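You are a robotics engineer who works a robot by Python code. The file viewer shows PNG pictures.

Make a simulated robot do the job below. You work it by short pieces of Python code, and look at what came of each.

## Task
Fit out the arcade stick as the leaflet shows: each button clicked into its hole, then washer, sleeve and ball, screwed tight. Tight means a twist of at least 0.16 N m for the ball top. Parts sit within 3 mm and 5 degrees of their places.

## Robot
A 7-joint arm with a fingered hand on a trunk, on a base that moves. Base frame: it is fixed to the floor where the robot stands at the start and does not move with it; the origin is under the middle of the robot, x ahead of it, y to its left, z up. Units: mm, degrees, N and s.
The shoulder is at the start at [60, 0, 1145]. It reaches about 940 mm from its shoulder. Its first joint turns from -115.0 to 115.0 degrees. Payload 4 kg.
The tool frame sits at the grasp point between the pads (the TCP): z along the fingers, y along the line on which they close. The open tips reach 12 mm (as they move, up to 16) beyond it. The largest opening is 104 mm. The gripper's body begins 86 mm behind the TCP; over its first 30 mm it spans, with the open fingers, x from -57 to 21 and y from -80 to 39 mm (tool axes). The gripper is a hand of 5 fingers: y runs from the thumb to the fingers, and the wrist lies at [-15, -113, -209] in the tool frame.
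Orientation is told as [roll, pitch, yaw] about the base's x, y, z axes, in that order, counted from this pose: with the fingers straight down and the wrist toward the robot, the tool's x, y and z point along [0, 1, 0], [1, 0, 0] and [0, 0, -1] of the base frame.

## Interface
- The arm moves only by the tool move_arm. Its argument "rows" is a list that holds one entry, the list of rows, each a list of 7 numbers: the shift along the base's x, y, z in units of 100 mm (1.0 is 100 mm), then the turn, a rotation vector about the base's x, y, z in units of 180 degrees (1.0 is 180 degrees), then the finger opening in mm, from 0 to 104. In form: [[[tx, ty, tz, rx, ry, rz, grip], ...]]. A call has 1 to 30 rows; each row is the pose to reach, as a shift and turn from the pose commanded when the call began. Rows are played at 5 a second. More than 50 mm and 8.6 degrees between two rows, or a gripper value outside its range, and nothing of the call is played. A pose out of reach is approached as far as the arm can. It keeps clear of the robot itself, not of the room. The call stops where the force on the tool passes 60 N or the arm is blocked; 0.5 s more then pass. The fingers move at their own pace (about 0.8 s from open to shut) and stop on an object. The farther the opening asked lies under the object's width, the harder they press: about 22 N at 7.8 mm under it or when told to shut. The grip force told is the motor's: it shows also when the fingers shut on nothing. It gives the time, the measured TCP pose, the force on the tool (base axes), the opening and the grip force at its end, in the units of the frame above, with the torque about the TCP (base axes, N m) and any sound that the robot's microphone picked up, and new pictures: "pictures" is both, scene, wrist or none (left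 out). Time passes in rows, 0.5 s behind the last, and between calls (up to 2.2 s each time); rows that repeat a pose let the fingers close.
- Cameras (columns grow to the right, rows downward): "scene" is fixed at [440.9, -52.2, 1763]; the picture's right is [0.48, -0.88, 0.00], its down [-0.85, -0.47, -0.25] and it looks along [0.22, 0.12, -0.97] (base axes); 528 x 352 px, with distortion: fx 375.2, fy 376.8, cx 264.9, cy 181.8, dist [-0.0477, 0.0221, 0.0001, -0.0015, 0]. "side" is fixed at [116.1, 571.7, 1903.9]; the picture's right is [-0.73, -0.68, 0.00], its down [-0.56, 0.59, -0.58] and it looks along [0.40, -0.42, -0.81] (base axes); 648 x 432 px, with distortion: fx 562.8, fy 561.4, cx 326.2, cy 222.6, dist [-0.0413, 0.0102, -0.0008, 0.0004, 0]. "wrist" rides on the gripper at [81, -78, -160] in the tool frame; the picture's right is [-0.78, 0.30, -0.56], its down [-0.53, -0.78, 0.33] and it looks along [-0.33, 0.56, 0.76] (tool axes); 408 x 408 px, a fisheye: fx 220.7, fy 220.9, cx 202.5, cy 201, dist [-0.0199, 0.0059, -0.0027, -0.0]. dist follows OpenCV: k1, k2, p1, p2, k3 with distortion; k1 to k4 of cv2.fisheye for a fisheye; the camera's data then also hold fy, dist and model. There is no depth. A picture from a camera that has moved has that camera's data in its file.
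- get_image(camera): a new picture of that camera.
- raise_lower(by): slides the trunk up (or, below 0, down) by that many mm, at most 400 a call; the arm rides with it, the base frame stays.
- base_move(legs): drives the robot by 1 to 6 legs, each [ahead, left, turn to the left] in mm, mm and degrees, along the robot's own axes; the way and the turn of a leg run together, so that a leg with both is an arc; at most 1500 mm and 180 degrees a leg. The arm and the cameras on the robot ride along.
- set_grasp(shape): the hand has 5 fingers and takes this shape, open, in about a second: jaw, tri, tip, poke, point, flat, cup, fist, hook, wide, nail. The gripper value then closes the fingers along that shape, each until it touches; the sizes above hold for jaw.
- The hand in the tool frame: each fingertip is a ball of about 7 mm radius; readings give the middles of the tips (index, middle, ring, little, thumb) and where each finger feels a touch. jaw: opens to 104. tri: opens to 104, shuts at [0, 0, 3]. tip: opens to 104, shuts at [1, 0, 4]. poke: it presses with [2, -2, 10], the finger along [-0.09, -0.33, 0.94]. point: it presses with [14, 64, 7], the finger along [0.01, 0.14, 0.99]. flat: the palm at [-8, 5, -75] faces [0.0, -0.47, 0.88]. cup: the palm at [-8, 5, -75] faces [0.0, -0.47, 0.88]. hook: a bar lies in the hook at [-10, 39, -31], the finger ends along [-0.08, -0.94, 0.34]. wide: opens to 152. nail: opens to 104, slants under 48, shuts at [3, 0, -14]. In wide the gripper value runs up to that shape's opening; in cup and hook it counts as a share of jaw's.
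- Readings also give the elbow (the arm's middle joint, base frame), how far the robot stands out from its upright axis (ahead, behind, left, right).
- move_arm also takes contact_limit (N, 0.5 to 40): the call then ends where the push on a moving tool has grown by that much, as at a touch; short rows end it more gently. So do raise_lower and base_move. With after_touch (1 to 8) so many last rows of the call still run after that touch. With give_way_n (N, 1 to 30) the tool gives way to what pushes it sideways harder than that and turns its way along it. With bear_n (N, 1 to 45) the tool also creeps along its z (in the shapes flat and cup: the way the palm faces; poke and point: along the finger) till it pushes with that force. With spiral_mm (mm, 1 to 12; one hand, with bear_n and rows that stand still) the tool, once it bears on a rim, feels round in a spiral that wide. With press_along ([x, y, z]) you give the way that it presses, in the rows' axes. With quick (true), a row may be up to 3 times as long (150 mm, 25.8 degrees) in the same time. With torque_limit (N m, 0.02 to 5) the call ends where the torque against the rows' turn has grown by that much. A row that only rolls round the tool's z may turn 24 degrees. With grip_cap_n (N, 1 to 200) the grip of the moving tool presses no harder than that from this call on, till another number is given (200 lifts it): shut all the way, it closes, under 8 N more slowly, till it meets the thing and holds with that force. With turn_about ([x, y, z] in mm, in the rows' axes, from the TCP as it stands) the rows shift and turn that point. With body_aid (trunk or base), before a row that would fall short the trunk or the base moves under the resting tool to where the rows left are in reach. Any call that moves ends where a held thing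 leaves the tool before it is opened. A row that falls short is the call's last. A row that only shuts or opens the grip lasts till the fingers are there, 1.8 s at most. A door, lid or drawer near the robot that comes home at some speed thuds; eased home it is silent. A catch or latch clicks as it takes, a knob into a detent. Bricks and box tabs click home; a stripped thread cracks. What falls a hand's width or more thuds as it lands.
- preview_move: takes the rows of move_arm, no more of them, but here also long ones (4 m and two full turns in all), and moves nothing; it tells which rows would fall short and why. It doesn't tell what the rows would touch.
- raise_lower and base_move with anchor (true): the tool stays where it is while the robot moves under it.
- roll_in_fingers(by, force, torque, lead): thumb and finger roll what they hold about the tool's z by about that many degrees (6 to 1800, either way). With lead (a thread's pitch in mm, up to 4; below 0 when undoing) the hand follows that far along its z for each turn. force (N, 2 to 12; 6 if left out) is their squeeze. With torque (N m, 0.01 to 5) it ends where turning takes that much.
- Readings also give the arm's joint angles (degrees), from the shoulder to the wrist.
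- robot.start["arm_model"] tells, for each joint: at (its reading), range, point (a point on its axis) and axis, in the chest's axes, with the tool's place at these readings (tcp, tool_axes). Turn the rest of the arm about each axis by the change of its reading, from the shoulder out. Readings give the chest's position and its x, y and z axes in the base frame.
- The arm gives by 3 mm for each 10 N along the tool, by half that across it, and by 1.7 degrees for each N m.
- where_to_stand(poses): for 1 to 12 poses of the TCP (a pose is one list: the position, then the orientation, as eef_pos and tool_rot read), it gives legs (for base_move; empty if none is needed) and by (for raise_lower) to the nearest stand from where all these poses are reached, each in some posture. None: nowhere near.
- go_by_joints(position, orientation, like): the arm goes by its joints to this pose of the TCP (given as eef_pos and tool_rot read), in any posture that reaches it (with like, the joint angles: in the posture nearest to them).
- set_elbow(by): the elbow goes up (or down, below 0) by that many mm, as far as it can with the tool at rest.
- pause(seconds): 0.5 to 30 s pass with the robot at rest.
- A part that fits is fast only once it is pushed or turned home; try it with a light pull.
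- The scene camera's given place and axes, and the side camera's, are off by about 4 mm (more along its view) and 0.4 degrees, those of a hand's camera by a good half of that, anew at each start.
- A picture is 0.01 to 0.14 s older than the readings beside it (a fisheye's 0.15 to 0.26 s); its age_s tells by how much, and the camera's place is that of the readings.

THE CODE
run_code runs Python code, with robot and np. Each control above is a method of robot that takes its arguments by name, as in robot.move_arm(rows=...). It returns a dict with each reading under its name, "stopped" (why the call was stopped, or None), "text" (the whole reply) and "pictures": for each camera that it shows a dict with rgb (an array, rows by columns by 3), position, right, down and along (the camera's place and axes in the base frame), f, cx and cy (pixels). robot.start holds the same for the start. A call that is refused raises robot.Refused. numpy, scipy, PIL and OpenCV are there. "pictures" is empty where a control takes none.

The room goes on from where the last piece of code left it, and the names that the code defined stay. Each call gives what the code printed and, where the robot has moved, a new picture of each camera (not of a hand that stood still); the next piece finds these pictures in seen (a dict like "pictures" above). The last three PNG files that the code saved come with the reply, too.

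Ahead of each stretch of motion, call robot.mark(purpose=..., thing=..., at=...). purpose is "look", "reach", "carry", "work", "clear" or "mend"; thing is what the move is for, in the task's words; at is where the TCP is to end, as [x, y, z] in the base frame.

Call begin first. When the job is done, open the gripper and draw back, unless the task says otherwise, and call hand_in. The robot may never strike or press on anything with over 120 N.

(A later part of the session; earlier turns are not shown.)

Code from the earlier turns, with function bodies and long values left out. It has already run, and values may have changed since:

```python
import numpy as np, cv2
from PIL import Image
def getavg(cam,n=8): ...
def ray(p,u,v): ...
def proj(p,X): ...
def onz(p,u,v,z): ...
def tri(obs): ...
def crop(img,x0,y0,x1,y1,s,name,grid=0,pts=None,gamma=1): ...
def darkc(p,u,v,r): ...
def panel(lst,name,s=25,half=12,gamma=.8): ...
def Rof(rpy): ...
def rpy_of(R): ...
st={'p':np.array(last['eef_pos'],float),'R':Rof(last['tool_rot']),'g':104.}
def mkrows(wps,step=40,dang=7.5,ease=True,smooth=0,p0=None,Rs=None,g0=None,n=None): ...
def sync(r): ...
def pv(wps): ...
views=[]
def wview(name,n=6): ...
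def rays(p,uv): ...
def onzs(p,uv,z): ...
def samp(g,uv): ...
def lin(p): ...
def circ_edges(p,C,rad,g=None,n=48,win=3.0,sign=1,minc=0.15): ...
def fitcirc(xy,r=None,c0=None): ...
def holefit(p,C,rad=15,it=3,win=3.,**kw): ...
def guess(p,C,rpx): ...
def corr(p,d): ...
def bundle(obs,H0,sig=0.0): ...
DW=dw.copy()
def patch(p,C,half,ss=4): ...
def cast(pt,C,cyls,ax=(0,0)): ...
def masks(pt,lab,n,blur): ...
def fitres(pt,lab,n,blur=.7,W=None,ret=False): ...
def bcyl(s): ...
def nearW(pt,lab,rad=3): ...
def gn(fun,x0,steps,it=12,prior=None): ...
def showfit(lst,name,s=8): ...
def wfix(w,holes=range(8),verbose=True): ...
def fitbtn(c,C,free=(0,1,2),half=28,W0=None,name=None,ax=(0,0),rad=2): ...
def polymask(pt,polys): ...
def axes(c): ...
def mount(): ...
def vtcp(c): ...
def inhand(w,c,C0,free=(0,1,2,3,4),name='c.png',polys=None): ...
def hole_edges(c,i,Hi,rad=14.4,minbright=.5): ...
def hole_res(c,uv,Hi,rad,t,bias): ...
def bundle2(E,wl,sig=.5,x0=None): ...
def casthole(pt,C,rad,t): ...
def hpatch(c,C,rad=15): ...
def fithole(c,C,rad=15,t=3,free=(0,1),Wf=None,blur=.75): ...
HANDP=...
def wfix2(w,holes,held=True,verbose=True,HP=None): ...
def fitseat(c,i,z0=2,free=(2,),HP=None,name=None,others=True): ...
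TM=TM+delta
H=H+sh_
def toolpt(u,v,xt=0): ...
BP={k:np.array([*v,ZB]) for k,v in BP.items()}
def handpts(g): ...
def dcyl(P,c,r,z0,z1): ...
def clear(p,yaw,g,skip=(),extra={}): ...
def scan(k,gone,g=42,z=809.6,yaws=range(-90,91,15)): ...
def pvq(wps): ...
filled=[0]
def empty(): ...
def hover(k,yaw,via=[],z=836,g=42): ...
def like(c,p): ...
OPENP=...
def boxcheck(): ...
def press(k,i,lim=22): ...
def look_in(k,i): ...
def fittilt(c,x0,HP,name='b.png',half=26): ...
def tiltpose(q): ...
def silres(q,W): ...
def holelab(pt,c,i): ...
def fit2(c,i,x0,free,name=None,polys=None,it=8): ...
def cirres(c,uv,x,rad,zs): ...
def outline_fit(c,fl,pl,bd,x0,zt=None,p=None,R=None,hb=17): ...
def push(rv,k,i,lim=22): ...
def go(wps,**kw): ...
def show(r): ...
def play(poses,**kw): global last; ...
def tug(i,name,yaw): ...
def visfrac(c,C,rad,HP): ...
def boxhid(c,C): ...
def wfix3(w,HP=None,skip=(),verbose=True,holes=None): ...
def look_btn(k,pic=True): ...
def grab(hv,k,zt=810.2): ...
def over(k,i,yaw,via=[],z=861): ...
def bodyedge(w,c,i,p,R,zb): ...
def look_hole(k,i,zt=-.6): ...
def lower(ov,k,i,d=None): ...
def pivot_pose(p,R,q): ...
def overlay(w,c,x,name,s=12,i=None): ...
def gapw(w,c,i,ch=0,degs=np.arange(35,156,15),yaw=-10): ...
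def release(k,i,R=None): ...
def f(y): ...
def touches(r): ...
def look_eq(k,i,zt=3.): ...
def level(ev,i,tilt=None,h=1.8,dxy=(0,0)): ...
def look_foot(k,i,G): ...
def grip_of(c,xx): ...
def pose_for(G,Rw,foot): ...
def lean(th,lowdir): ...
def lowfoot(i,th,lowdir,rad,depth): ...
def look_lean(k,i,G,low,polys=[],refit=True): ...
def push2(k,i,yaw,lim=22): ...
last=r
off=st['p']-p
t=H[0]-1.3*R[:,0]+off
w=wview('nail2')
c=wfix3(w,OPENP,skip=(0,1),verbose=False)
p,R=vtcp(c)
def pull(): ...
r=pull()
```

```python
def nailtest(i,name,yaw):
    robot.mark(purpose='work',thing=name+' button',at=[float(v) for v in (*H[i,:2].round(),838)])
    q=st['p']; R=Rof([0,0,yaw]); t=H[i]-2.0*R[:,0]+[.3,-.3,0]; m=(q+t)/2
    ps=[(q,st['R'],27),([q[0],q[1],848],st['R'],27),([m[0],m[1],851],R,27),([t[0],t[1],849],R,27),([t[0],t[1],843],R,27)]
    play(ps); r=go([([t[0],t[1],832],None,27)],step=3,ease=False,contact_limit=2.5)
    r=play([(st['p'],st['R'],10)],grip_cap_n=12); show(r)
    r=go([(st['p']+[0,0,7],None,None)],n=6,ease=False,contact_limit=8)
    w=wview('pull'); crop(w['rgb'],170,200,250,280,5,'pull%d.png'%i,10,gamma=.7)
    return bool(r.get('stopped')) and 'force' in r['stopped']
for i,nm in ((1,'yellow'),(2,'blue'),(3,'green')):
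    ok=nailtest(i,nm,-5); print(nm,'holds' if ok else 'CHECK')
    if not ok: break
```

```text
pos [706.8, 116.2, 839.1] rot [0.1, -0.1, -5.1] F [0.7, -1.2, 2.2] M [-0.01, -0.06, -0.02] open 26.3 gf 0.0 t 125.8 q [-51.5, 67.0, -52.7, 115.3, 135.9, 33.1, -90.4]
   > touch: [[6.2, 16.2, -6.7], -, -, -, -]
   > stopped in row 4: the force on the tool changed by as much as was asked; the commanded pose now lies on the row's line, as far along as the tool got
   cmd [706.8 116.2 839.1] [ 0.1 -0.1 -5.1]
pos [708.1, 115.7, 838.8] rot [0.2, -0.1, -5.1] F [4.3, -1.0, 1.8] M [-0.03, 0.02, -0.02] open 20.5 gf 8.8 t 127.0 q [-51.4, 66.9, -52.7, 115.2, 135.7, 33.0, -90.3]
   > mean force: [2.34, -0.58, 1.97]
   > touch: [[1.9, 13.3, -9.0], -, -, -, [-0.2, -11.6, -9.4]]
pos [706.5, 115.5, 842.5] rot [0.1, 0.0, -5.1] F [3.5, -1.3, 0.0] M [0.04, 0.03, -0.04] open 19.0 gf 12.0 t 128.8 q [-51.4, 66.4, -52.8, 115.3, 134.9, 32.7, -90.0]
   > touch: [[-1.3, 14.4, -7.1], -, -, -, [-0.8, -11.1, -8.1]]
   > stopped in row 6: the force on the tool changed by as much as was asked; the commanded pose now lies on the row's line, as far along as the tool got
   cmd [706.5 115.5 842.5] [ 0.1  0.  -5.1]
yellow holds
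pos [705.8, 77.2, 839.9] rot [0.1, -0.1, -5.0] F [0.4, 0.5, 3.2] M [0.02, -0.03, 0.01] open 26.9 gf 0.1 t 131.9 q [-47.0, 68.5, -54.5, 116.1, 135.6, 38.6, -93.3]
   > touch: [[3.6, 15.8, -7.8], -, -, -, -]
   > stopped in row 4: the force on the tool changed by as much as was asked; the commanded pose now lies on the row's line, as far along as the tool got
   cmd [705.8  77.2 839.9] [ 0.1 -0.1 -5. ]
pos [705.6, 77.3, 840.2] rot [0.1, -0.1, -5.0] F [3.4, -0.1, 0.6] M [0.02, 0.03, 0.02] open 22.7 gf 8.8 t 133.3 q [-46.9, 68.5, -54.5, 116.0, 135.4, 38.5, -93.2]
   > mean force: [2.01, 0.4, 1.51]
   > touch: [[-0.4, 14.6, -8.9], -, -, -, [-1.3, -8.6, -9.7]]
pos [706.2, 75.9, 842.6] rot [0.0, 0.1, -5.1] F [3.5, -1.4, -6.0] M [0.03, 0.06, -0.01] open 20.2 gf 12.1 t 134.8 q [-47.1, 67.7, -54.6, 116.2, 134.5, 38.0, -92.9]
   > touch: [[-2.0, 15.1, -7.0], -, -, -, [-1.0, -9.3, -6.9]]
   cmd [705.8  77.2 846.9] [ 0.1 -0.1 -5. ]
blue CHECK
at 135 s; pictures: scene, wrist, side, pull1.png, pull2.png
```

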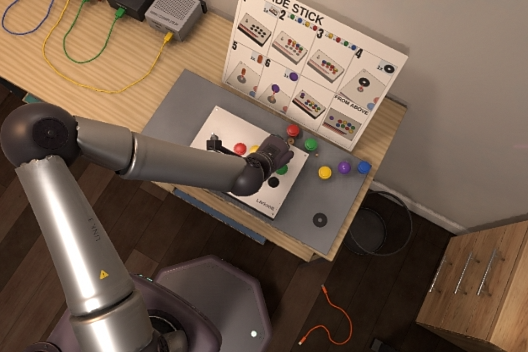

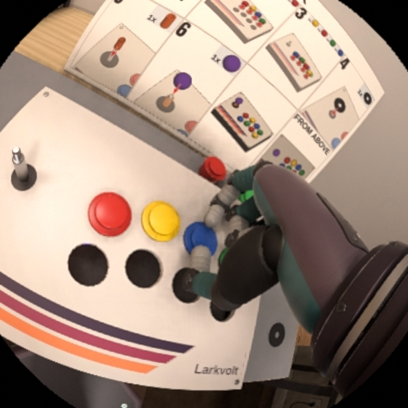

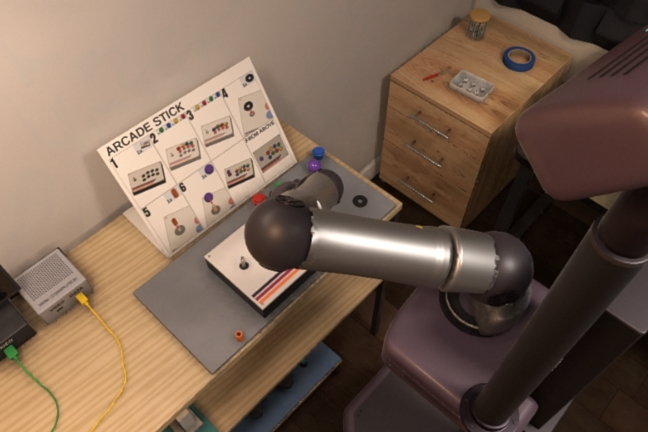

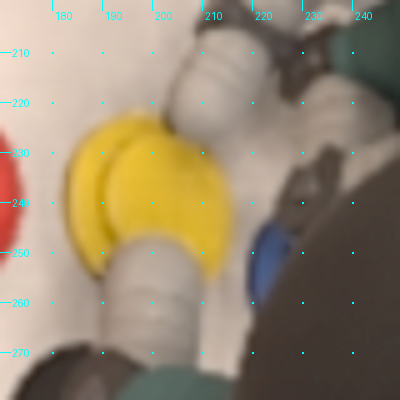

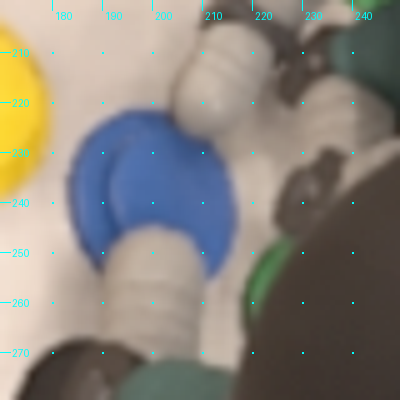

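```python
import inspect
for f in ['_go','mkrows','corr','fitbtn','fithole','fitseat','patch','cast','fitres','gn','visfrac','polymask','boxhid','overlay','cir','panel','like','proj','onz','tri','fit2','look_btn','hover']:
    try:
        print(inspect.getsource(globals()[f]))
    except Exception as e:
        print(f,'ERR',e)
print(HANDP,OPENP)
s=getavg('scene');d=getavg('side');w=wview('now')
Image.fromarray(s['rgb']).resize((1056,704),Image.BICUBIC).save('s.png')
Image.fromarray(d['rgb']).resize((1296,864),Image.BICUBIC).save('d.png')
crop(w['rgb'],0,0,408,408,2.5,'w.png',20)
```

```text
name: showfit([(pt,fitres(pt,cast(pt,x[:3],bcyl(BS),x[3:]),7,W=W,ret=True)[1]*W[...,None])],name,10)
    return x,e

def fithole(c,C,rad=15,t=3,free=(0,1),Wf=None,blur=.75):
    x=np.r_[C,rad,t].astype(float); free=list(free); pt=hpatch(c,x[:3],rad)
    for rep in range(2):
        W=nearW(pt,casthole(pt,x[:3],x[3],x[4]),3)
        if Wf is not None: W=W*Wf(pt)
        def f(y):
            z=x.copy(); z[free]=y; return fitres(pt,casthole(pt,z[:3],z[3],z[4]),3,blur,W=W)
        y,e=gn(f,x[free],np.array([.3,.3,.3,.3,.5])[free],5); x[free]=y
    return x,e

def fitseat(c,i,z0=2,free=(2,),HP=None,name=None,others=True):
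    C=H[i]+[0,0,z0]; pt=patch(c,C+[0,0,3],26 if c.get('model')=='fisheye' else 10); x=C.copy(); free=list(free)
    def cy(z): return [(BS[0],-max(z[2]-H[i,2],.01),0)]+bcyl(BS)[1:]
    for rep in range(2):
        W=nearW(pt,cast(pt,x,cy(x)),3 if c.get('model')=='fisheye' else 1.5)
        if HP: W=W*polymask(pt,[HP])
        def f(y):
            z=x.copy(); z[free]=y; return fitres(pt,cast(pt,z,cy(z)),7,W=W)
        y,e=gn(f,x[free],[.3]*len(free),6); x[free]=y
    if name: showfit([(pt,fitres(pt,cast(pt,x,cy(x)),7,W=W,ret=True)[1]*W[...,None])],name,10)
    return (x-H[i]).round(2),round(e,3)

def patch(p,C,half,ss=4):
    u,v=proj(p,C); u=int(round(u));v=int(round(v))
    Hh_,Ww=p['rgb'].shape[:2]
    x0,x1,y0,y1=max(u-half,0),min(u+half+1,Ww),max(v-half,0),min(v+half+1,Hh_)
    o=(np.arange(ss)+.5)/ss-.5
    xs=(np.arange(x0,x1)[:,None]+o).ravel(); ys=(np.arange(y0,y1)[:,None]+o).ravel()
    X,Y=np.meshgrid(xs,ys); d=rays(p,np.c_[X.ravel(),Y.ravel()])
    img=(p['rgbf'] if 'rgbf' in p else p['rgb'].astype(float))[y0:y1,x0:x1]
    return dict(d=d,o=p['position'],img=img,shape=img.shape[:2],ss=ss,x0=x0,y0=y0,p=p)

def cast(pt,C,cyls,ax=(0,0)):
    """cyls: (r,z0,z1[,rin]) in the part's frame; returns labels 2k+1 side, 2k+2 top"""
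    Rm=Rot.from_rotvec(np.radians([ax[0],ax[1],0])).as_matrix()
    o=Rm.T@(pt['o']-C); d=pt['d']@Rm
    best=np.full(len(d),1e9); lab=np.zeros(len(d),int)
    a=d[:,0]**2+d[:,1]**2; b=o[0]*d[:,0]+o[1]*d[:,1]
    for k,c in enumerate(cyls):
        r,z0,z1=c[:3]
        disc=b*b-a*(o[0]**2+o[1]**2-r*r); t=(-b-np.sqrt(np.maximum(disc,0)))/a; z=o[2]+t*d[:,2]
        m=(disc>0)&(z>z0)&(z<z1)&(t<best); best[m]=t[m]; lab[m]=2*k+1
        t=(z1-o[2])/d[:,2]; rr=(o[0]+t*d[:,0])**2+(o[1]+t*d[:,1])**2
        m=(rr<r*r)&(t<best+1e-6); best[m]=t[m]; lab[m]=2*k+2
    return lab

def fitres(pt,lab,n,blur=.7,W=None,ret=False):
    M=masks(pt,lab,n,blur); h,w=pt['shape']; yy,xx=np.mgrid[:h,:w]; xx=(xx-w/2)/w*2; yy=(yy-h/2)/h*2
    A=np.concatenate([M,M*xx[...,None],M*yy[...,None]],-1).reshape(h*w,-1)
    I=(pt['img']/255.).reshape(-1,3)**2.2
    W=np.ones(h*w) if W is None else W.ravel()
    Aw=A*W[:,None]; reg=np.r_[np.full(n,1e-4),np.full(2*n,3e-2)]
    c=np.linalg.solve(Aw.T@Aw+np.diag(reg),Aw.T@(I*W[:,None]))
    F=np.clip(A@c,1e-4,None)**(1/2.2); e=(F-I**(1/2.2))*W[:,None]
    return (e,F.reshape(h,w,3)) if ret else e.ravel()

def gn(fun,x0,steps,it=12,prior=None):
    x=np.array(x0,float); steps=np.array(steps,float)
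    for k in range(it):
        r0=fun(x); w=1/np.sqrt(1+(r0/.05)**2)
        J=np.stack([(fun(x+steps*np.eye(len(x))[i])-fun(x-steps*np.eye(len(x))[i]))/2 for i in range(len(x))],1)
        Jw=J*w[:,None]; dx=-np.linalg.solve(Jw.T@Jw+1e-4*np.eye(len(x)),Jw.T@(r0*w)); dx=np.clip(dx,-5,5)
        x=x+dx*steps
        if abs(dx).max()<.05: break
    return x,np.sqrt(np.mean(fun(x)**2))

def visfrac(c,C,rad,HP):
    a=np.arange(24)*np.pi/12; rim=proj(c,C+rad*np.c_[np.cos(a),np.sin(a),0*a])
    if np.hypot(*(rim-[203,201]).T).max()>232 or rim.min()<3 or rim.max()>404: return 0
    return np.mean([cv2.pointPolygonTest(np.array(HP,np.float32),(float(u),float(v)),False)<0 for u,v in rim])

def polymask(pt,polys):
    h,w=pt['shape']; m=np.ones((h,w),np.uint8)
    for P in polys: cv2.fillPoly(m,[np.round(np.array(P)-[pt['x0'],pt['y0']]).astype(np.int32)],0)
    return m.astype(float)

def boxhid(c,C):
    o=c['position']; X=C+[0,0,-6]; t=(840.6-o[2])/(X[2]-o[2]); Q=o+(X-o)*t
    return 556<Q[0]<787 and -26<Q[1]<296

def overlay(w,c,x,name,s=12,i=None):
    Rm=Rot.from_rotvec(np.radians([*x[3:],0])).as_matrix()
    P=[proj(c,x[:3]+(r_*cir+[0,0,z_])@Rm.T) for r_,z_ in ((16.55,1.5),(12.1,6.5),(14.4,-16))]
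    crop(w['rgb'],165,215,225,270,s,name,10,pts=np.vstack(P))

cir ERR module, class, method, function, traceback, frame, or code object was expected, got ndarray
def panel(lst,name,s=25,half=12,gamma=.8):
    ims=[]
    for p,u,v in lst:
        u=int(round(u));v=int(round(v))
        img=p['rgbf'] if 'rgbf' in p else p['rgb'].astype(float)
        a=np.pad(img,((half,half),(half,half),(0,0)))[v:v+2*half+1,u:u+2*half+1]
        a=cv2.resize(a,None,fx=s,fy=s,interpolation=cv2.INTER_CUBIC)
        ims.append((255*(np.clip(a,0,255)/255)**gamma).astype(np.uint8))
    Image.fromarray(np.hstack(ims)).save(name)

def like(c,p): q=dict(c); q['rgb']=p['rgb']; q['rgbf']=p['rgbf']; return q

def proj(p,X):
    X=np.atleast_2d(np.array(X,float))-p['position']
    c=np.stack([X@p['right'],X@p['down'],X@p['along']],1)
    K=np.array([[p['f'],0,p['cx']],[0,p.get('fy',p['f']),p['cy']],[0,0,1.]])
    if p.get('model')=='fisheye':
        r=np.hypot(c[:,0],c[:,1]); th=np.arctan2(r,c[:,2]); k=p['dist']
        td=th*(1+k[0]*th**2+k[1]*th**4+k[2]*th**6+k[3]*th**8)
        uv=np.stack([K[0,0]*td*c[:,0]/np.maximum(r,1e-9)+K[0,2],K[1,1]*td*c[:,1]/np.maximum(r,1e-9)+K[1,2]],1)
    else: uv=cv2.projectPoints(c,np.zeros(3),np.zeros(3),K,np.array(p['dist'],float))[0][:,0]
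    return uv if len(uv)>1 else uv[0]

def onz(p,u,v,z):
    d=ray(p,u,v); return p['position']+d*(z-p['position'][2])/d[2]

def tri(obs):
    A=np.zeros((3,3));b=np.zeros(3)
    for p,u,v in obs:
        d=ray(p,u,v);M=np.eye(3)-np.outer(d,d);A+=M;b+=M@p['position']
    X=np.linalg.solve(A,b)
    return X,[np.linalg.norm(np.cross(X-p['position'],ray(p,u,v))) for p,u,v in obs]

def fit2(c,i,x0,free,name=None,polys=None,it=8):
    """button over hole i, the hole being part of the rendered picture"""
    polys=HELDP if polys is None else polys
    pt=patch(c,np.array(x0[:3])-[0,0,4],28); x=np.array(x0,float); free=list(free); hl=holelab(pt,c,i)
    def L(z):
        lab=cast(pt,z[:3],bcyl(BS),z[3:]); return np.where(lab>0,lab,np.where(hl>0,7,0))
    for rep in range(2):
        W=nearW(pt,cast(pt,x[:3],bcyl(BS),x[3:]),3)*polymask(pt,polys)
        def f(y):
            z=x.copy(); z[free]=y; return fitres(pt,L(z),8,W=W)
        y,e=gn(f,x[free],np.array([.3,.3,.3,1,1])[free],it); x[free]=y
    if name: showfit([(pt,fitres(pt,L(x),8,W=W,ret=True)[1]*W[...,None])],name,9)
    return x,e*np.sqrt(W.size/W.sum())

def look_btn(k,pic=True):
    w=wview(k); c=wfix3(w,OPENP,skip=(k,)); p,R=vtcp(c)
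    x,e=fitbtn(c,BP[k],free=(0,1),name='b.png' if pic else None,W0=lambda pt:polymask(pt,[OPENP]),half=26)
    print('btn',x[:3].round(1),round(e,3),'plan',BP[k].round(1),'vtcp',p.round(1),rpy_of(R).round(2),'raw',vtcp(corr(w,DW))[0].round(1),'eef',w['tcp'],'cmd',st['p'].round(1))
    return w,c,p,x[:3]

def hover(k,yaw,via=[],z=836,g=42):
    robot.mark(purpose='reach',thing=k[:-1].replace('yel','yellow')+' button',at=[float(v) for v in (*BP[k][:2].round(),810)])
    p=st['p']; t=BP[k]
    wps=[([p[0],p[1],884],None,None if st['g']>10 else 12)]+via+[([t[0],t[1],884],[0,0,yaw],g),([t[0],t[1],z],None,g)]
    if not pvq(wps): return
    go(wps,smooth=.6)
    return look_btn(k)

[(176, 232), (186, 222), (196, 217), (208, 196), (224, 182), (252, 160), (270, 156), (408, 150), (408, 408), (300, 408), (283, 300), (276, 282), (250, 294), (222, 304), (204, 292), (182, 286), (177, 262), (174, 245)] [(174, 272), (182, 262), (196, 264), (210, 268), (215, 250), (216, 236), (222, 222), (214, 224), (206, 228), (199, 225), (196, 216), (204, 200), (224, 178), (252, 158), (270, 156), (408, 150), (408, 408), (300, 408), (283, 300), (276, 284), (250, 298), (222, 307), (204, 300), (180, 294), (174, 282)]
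at 135 s; pictures: s.png, d.png, w.png
```

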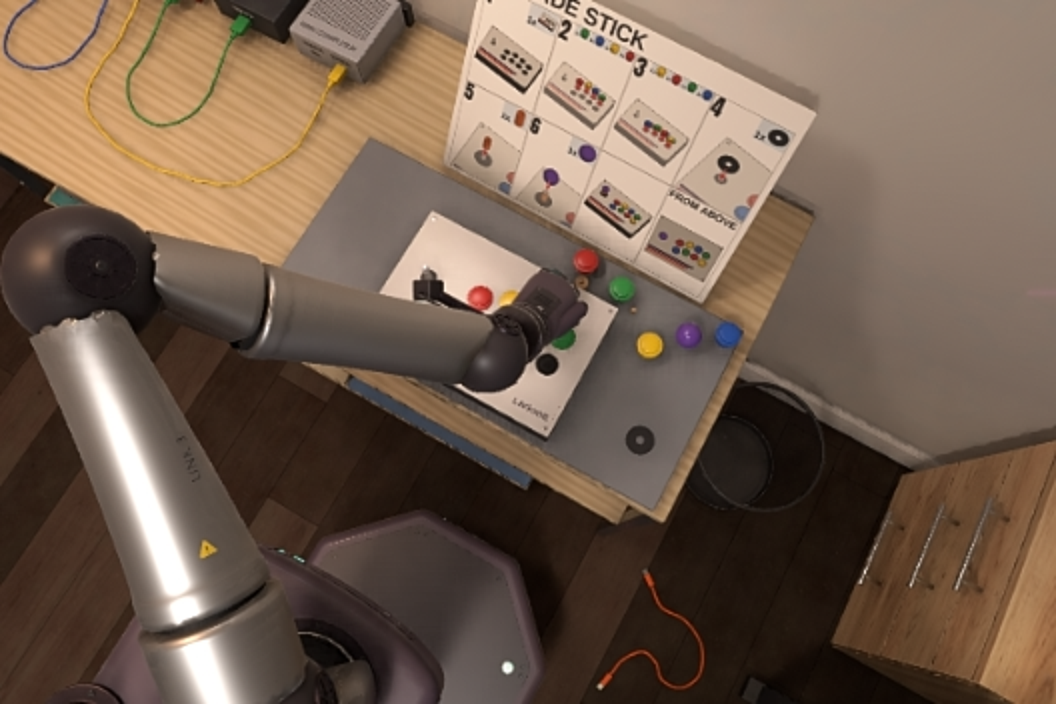

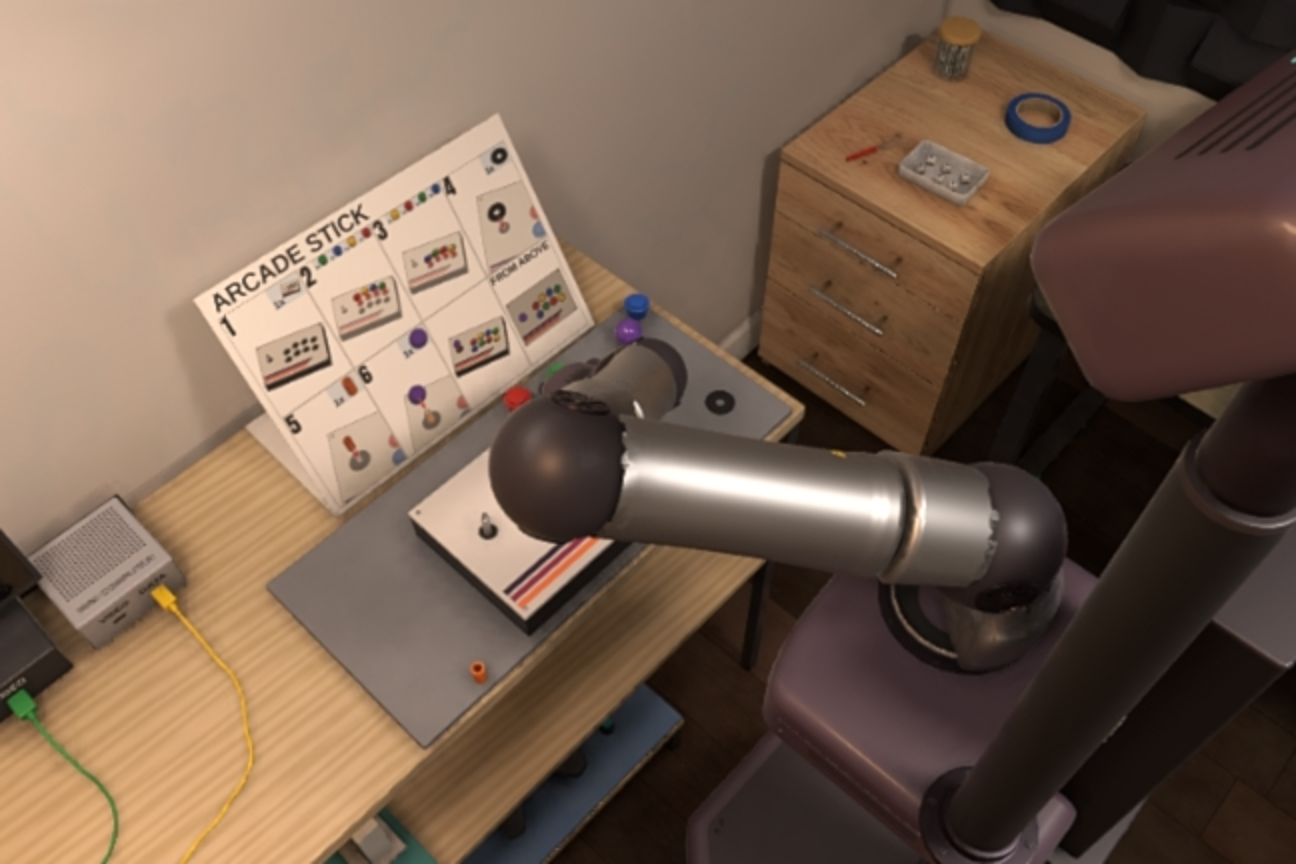

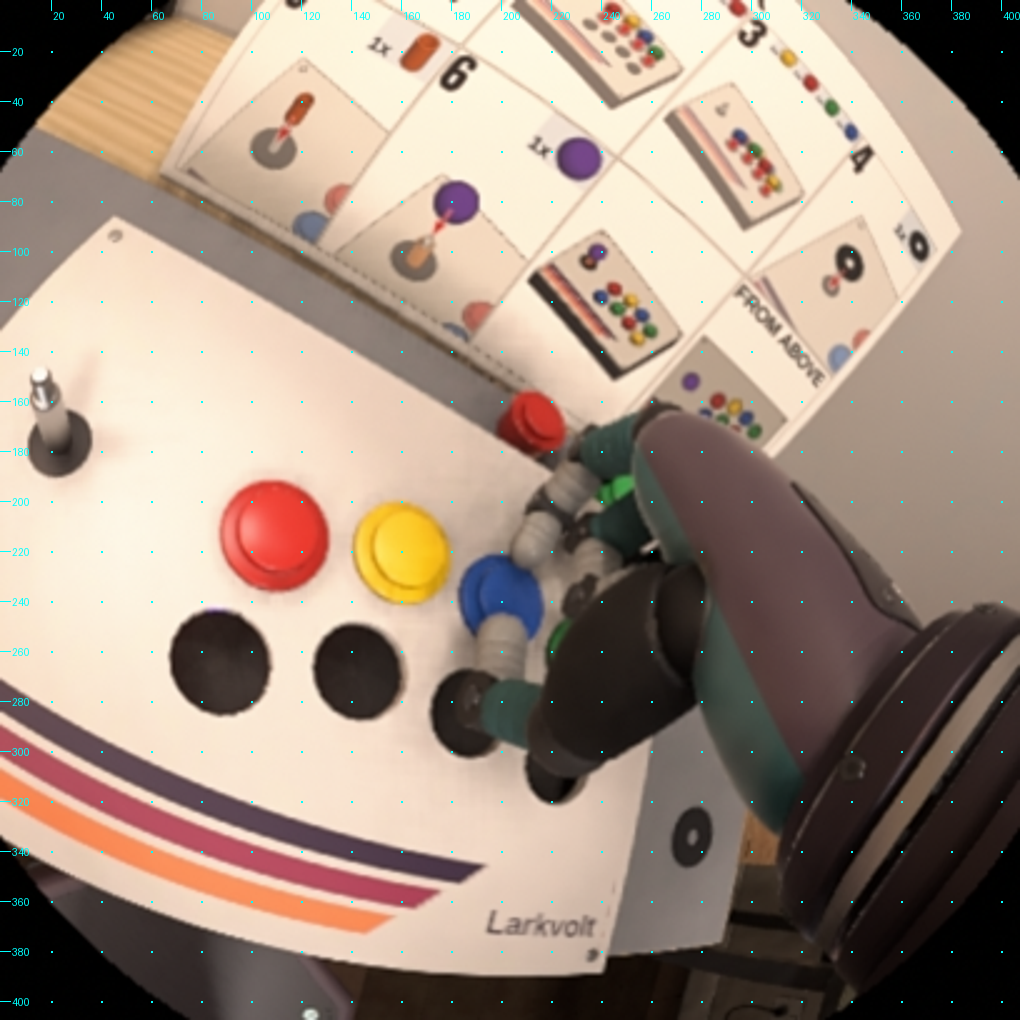

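```python
ok=nailtest(3,'green',-5); print(ok)
```

```text
pos [696.9, 39.5, 840.2] rot [0.1, -0.1, -5.0] F [0.0, -0.9, 1.5] M [0.02, -0.01, 0.0] open 27.4 gf 0.0 t 138.9 q [-42.4, 69.8, -56.0, 117.2, 135.5, 43.8, -96.7]
   > touch: [[6.4, 16.2, -5.7], -, -, -, -]
   > stopped in row 4: the force on the tool changed by as much as was asked; the commanded pose now lies on the row's line, as far along as the tool got
   cmd [696.9  39.5 840.2] [ 0.1 -0.1 -5. ]
pos [698.1, 39.1, 839.0] rot [-0.2, 0.2, -4.9] F [3.5, -1.4, 1.0] M [-0.01, -0.03, -0.01] open 21.1 gf 12.3 t 140.7 q [-42.3, 69.6, -56.0, 117.0, 134.5, 43.4, -96.3]
   > mean force: [2.53, 0.38, 1.27]
   > touch: [[0.9, 14.4, -8.1], -, -, -, [-1.2, -9.6, -8.0]]
pos [696.8, 37.1, 846.2] rot [-0.2, 0.2, -4.9] F [-0.6, 0.4, 0.0] M [0.01, -0.02, 0.01] open 4.8 gf 12.2 t 142.8 q [-42.3, 68.6, -56.5, 117.4, 133.4, 43.4, -96.1]
   > stopped in row 6: the held thing left the tool; the commanded pose is now the measured one
   cmd [696.8  37.1 846.2] [-0.2  0.2 -4.9]
False
at 143 s; pictures: scene, wrist, side, pull3.png
```

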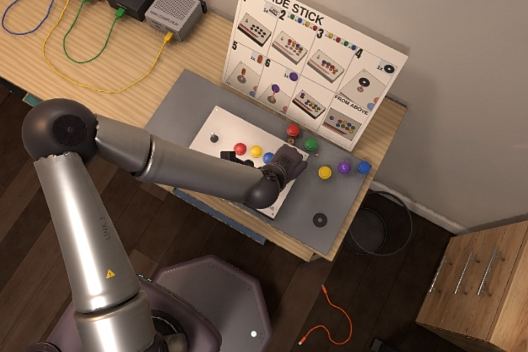

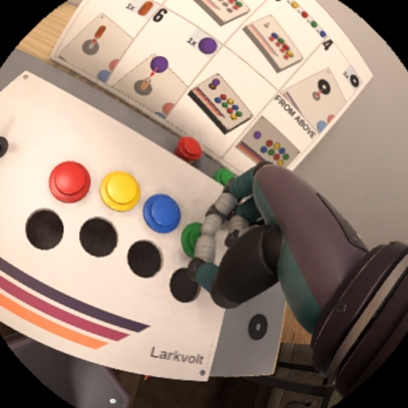

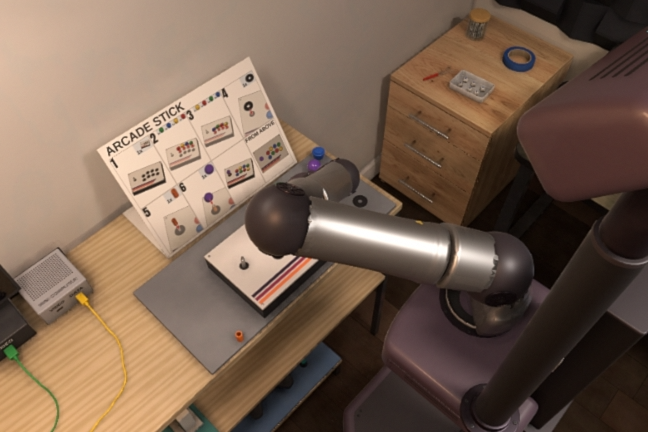

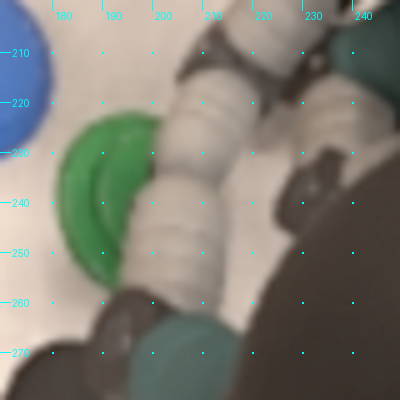

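```python
NP0=[(176,285),(186,262),(190,255),(192,240),(199,232),(200,215),(204,205),(222,185),(228,172),(254,158),(270,156),(408,150),(408,408),(300,408),(283,300),(276,284),(250,298),(222,312),(204,300),(186,292)]
w=views[-1]; c=wfix3(w,NP0,skip=(3,))
for i in filled: print(i,fitseat(c,i,z0=1.2,free=(2,),HP=NP0))
def nhover(k,yaw,via=[],z=824,g=28,zc=864):
    robot.mark(purpose='reach',thing=k[:-1].replace('yel','yellow')+' button',at=[float(v) for v in (*BP[k][:2].round(),806)])
    p=st['p']; R=Rof([0,0,yaw]); t=BP[k]-2.0*R[:,0]
    wps=[([p[0],p[1],zc],None,st['g'])]+via+[([t[0],t[1],zc],R,g),([t[0],t[1],z],None,g)]
    if not pvq(wps): return
    go(wps,smooth=.6)
nhover('blue1',30)
w=wview('blue1'); crop(w['rgb'],150,170,290,320,6,'w.png',10,gamma=.7)
```

```text
fix [(4, [-0.5, -0.4]), (5, [-0.4, -0.5]), (6, [-0.4, -0.8]), (7, [-0.4, -0.8]), ('s0', [-0.6, -0.5]), ('s2', [-0.8, -0.4]), ('s1', [-0.8, -0.3])] [-0.54 -0.44  0.47  0.02 -0.    0.04]
0 (array([0.  , 0.  , 0.76]), 0.045)
2 (array([0.  , 0.  , 0.34]), 0.025)
3 (array([ 0.  ,  0.  , -0.27]), 0.017)
1 (array([0.  , 0.  , 0.08]), 0.031)
preview: every row is in reach
pos [820.3, -149.8, 823.2] rot [0.1, 0.0, 30.1] F [-0.4, 0.2, 0.5] M [0.02, -0.01, 0.01] open 26.9 gf 0.0 t 145.1 q [1.0, 82.9, -57.6, 67.7, 109.2, 70.0, -107.8]
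   cmd [ 819.5 -148.9  824. ] [ 0.  0. 30.]
at 145 s; pictures: scene, wrist, side, w.png
```

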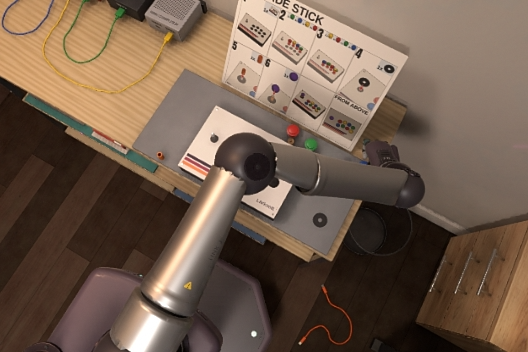

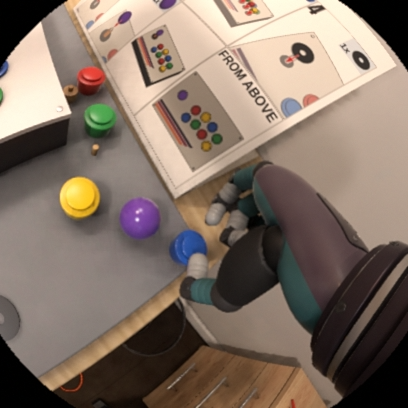

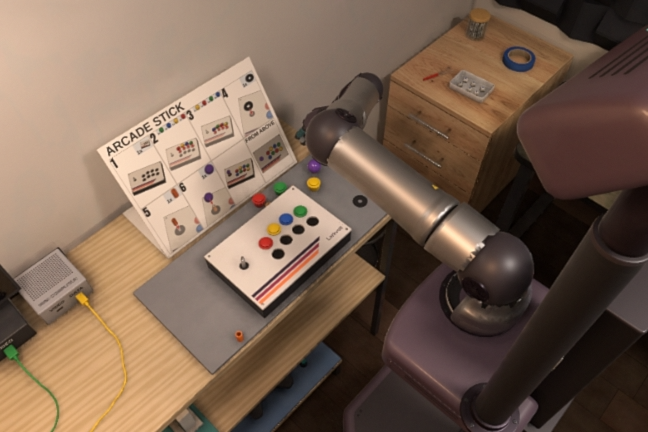

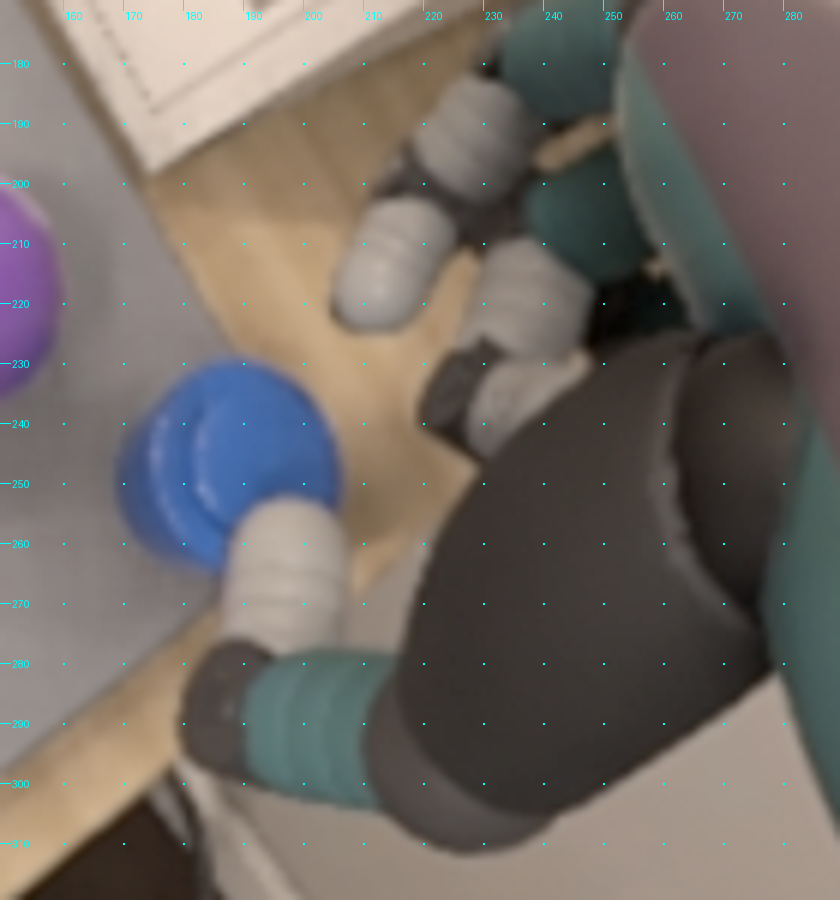

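```python
NOP=[(178,292),(179,280),(185,274),(185,258),(191,251),(202,250),(208,257),(210,275),(215,275),(217,258),(224,248),(217,238),(224,226),(210,227),(203,222),(204,210),(210,199),(220,184),(229,177),(234,168),(254,158),(270,156),(408,150),(408,408),(300,408),(283,300),(276,284),(250,302),(226,314),(204,305),(186,302)]
def nlook(k,pic=True):
    w=wview(k); c=wfix3(w,NOP,skip=(k,)); p,R=vtcp(c)
    x,e=fitbtn(c,BP[k],free=(0,1),name='b.png' if pic else None,W0=lambda pt:polymask(pt,[NOP]),half=26)
    print('btn',x[:3].round(1),round(e,3),'plan',BP[k].round(1),'vtcp',p.round(1),rpy_of(R).round(2),'raw',vtcp(corr(w,DW))[0].round(1),'eef',w['tcp'],'cmd',st['p'].round(1))
    print('btn in tool',(R.T@(x[:3]-p)).round(2),'tips',w['tips'][[0,4]])
    return w,c,p,x[:3]
w,c,p,x=nlook('blue1')
for uv in [(173,198),(188,228),(150,298),(187,268),(160,290)]: print(uv,onz(c,*uv,792).round(1))
print(last['text'])
```

```text
fix [('red1', [0.7, -1.2], 0.034), ('yel2', [-0.8, -0.7], 0.034)] [-0.   -0.61  0.05  0.03 -0.01 -0.01]
btn [ 817.8 -146.5  808.7] 0.02 plan [ 818.5 -147.2  808.7] vtcp [ 821.6 -145.8  822.9] [ 0.06 -0.01 30.08] raw [ 821.2 -146.4  822.7] eef [ 820.3 -149.8  823.2] cmd [ 819.5 -148.9  824. ]
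btn in tool [ 1.27 -3.66 14.17] tips [[  2.2  20.5 -14.2]
 [  1.5 -21.3 -14.5]]
(173, 198) [842.5 -98.6 792. ]
(188, 228) [ 838.9 -132.6  792. ]
(150, 298) [ 765.1 -164.4  792. ]
(187, 268) [ 812.9 -164.   792. ]
(160, 290) [ 777.3 -164.2  792. ]
clock: 145.1
eef_pos: [820.3, -149.8, 823.2]
tool_rot: [0.1, 0.0, 30.1]
contact_force: [-0.4, 0.2, 0.5]
moment: [0.02, -0.01, 0.01]
opening: 26.9
grip_force: 0.0
shape: nail
fingertips: [[2.2, 20.5, -14.2], [-8.8, -2.9, -46.8], [-25.2, -6.7, -55.1], [-36.7, -8.4, -60.7], [1.5, -21.3, -14.5]]
joint angles: [1.0, 82.9, -57.6, 67.7, 109.2, 70.0, -107.8]
elbow: [580.8, 58.2, 1191.0]
joints allow a turn about the tool's z of: [70.0, -60.0]
trunk travel left (down, up): [-726.0, 264.0]
robot x, y, heading: [170.8, 60.6, 0.3]
stands out: [706.0, 276.0, 276.0, 334.0]
chest position: [173.8, 60.6, 1145.7]
chest axes: [[1.0, 0.0056, -0.0022], [-0.0056, 1.0, -0.0001], [0.0022, 0.0001, 1.0]]
at 145 s; pictures: b.png
```

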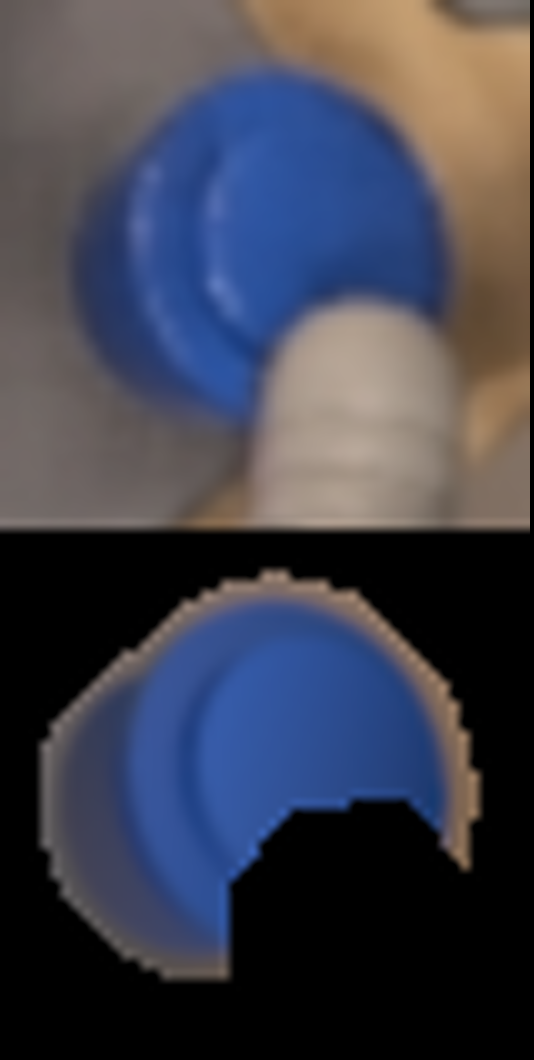

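```python
print(DW,TM)
for v in views[-60::2]+views[-3:]:
    p_,R_=vtcp(corr(v,DW)); d=p_-v['tcp']
    print(v['name'],v['tcp'],np.round(v['rpy']),'d',d.round(1),'tool',(R_.T@d).round(1))
```

```text
[-0.79354894 -0.64624437  4.03928502 -0.16269043 -0.13276699  0.056985  ] [  80.02068086  -75.67517584 -156.01391182]
w11 [695.8 157.1 861.6] [-0. -1. -0.] d [0.2 0.2 0.9] tool [ 0.2  0.2 -0.9]
blue2 [676.1 -46.  835.9] [ -0.   0. -10.] d [-1.9  0.5 -0.2] tool [ 0.2 -2.   0.2]
blue2o [705.9  79.2 864.2] [ -0.   0. -10.] d [ 1.3 -0.7  0.4] tool [-0.4  1.4 -0.4]
blue2p [708.   79.  861.8] [  0.  -0. -10.] d [ 0.   0.1 -0.6] tool [0.1 0.  0.6]
green2g [726.4 -98.  806.9] [ -0.  -0. -50.] d [-0.7  1.1 -1.1] tool [ 0.1 -1.3  1.1]
green2i [700.1  39.9 854.9] [  0.   0. -30.] d [0.5 1.2 0.1] tool [ 1.3 -0.2 -0.1]
green2r [701.6  40.5 868.2] [  0.   0. -30.] d [-1.3 -0.3 -0.6] tool [-0.9 -1.   0.6]
gt2 [700.2  45.1 853.9] [-27.  -0. -10.] d [-0.1 -0.2 -0.4] tool [-0.  -0.   0.5]
gu [698.6  38.9 873.8] [  0.   0. -10.] d [ 1.   0.7 -0.6] tool [0.8 0.9 0.6]
gw [698.6  37.9 856.7] [ 10.   6. -10.] d [-0.6 -0.4 -1.3] tool [-0.8 -0.3  1.2]
green2p [701.   39.6 861.2] [  0.  -1. -10.] d [1.  0.9 1. ] tool [ 1.1  0.8 -1. ]
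tug1 [700.7  38.7 859.8] [  0.  -1. -10.] d [-0.5  0.4 -1.3] tool [ 0.3 -0.6  1.3]
tug1 [706.7  78.7 860.5] [ -0.  -0. -10.] d [-0.8  1.5 -0.8] tool [ 1.4 -1.1  0.8]
yel1 [813.7 -51.3 835.2] [  0.   0. -30.] d [-1.9 -1.  -0.4] tool [-1.9 -1.2  0.4]
yel1g [814.3 -52.6 811.4] [  0.  -0. -30.] d [-0.2  1.3  0.2] tool [ 1.  -0.8 -0.2]
yel1i [709.  118.1 853.4] [  0.  -0. -10.] d [-1.4  1.3  0.6] tool [ 1.1 -1.6 -0.6]
yel1f [707.7 118.  856.7] [-14.  -4. -10.] d [-0.7  0.7 -0.2] tool [ 0.6 -0.8 -0. ]
yel1f [709.1 116.2 854.7] [-14.  -4. -10.] d [1.6 0.2 1.7] tool [ 0.   1.7 -1.7]
yel1f [710.5 118.1 855.8] [-13.  -2. -10.] d [ 0.5  0.2 -1. ] tool [0.5 0.4 0.9]
yel1f [709.3 119.2 853.1] [-11.  -2. -10.] d [-0.8 -0.1  0.7] tool [-0.3 -0.8 -0.6]
yt [709.1 113.6 861.4] [28.  0. -2.] d [-1.6 -0.5  0.8] tool [-0.1 -1.6 -1. ]
yt3 [705.3 112.6 853.9] [28.  0. -2.] d [ 1.5 -0.8  0.1] tool [-0.6  1.6 -0.5]
yel1f [707.3 118.3 863.5] [-3.  6. -5.] d [-0.1  1.4  0.8] tool [ 1.4 -0.3 -0.8]
yel1l [708.  115.6 859.1] [-13.  -1.  -6.] d [-0.3  0.6 -0.4] tool [ 0.6 -0.3  0.3]
yel1l [710.5 120.5 853.7] [-23.  -0.  -6.] d [-1.1  0.6  1.5] tool [-0.2 -1.1 -1.6]
yrel [708.9 119.7 854.4] [-26.   1.  -6.] d [ 1.1 -0.6  0.7] tool [-0.8  1.1 -0.4]
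nail2 [693.8 156.2 838.7] [ 0.  0. -5.] d [-0.3 -0.3 -0.8] tool [-0.3 -0.3  0.8]
pull [706.5 115.5 842.5] [ 0.  0. -5.] d [-0.9  0.5 -0.8] tool [ 0.4 -1.   0.8]
now [706.2  75.9 842.6] [ 0.  0. -5.] d [-1.2  2.5 -0.7] tool [ 2.4 -1.5  0.7]
blue1 [ 820.3 -149.8  823.2] [ 0.  0. 30.] d [ 0.9  3.4 -0.5] tool [2.4 2.5 0.5]
pull [696.8  37.1 846.2] [-0.  0. -5.] d [-0.3  1.1 -1.5] tool [ 1.  -0.4  1.5]
blue1 [ 820.3 -149.8  823.2] [ 0.  0. 30.] d [ 0.9  3.4 -0.5] tool [2.4 2.5 0.5]
blue1 [ 820.3 -149.8  823.2] [ 0.  0. 30.] d [ 0.9  3.4 -0.5] tool [2.4 2.5 0.5]
at 145 s; pictures: none, as the robot has not moved
```

```python
def ndown(k,hv,z=811.5):
    w,c,p,x=hv; R=st['R']; BP[k]=x.copy()
    d=np.r_[(x-R@np.array([2.0,0.0,0])-p)[:2],z-p[2]]; t=st['p']+d
    go([([t[0],t[1],t[2]+5],None,None),(t,None,None)],step=8,smooth=.4)
    return nlook(k,False)
hv=ndown('blue1',(w,c,p,x)); crop(hv[0]['rgb'],165,200,245,290,8,'w.png',10,gamma=.7)
```

```text
pos [818.3, -151.5, 811.5] rot [-0.1, -0.1, 29.9] F [0.3, -0.7, 0.0] M [-0.01, -0.01, -0.01] open 26.9 gf 0.0 t 146.1 q [1.4, 84.1, -57.6, 67.7, 110.4, 70.0, -108.9]
   cmd [ 816.7 -151.4  812.6] [ 0.  0. 30.]
fix [('red1', [0.7, -1.7], 0.028), ('yel2', [0.0, -1.5], 0.036)] [-0.55 -0.91 -0.27  0.03 -0.03 -0.01]
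btn [ 818.8 -148.   808.7] 0.022 plan [ 817.8 -146.5  808.7] vtcp [ 817.6 -150.5  812.5] [ 0.    0.02 29.95] raw [ 817.7 -151.7  812.4] eef [ 818.3 -151.5  811.5] cmd [ 816.7 -151.4  812.6]
btn in tool [1.52 2.32 3.84] tips [[  2.2  20.5 -14.2]
 [  1.5 -21.3 -14.5]]
at 146 s; pictures: scene, wrist, side, w.png
```

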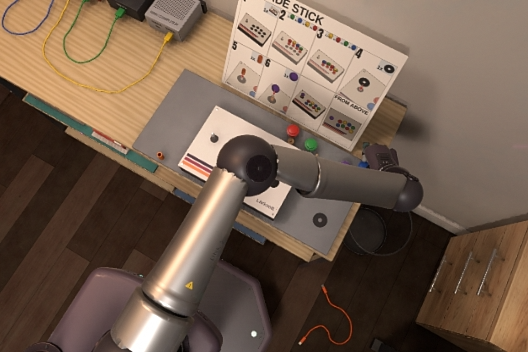

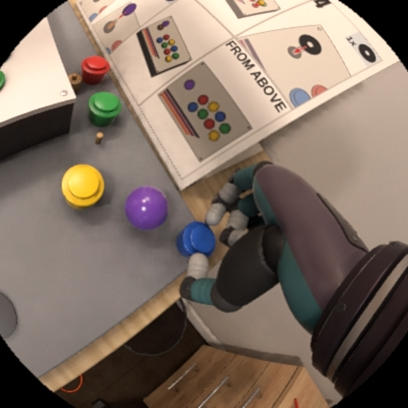

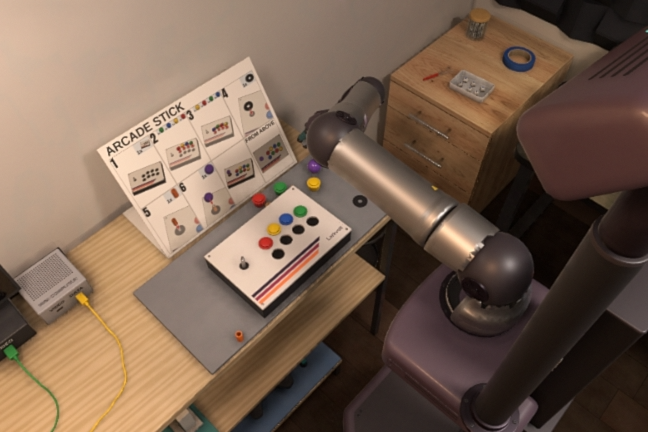

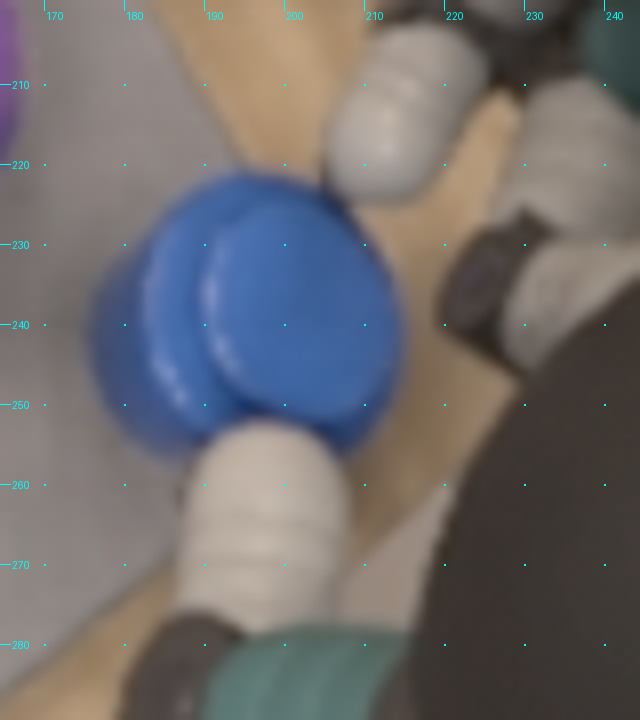

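```python
def nland(k,hv,aim=(2.0,0.0)):
    w,c,p,x=hv; R=st['R']; d=(x-R@np.array([*aim,0])-p); d[2]=0; t=st['p']+d; z=st['p'][2]-p[2]
    r=go([([t[0],t[1],810.3+z],None,None),([t[0],t[1],801+z],None,None)],step=2.5,ease=False,smooth=0,contact_limit=2.0)
    return nlook(k,False)
hv=nland('blue1',hv); crop(hv[0]['rgb'],165,200,245,290,8,'w.png',10,gamma=.7)
```

```text
pos [820.5, -151.2, 807.8] rot [0.0, -0.1, 29.9] F [-0.7, -0.3, 0.9] M [0.0, -0.01, -0.01] open 27.4 gf 0.0 t 147.6 q [1.7, 84.5, -57.0, 66.9, 110.4, 69.4, -108.7]
   > touch: [[4.7, 16.5, -7.1], -, -, -, -]
   > stopped in row 5: the force on the tool changed by as much as was asked; the commanded pose now lies on the row's line, as far along as the tool got
   cmd [ 820.5 -151.2  807.8] [ 0.  -0.1 29.9]
fix [('red1', [-0.3, -2.2], 0.029), ('yel2', [-1.0, -1.9], 0.036)] [-0.07 -1.58  0.    0.04 -0.01 -0.  ]
btn [ 819.  -148.7  808.7] 0.02 plan [ 817.8 -146.5  808.7] vtcp [ 820.1 -150.1  807.1] [-0.11 -0.12 30.04] raw [ 819.4 -151.6  806.6] eef [ 820.5 -151.2  807.8] cmd [ 820.5 -151.2  807.8]
btn in tool [ 1.76 -0.19 -1.61] tips [[  2.2  20.5 -14.2]
 [  1.4 -21.9 -13.5]]
at 148 s; pictures: scene, wrist, side, w.png
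```

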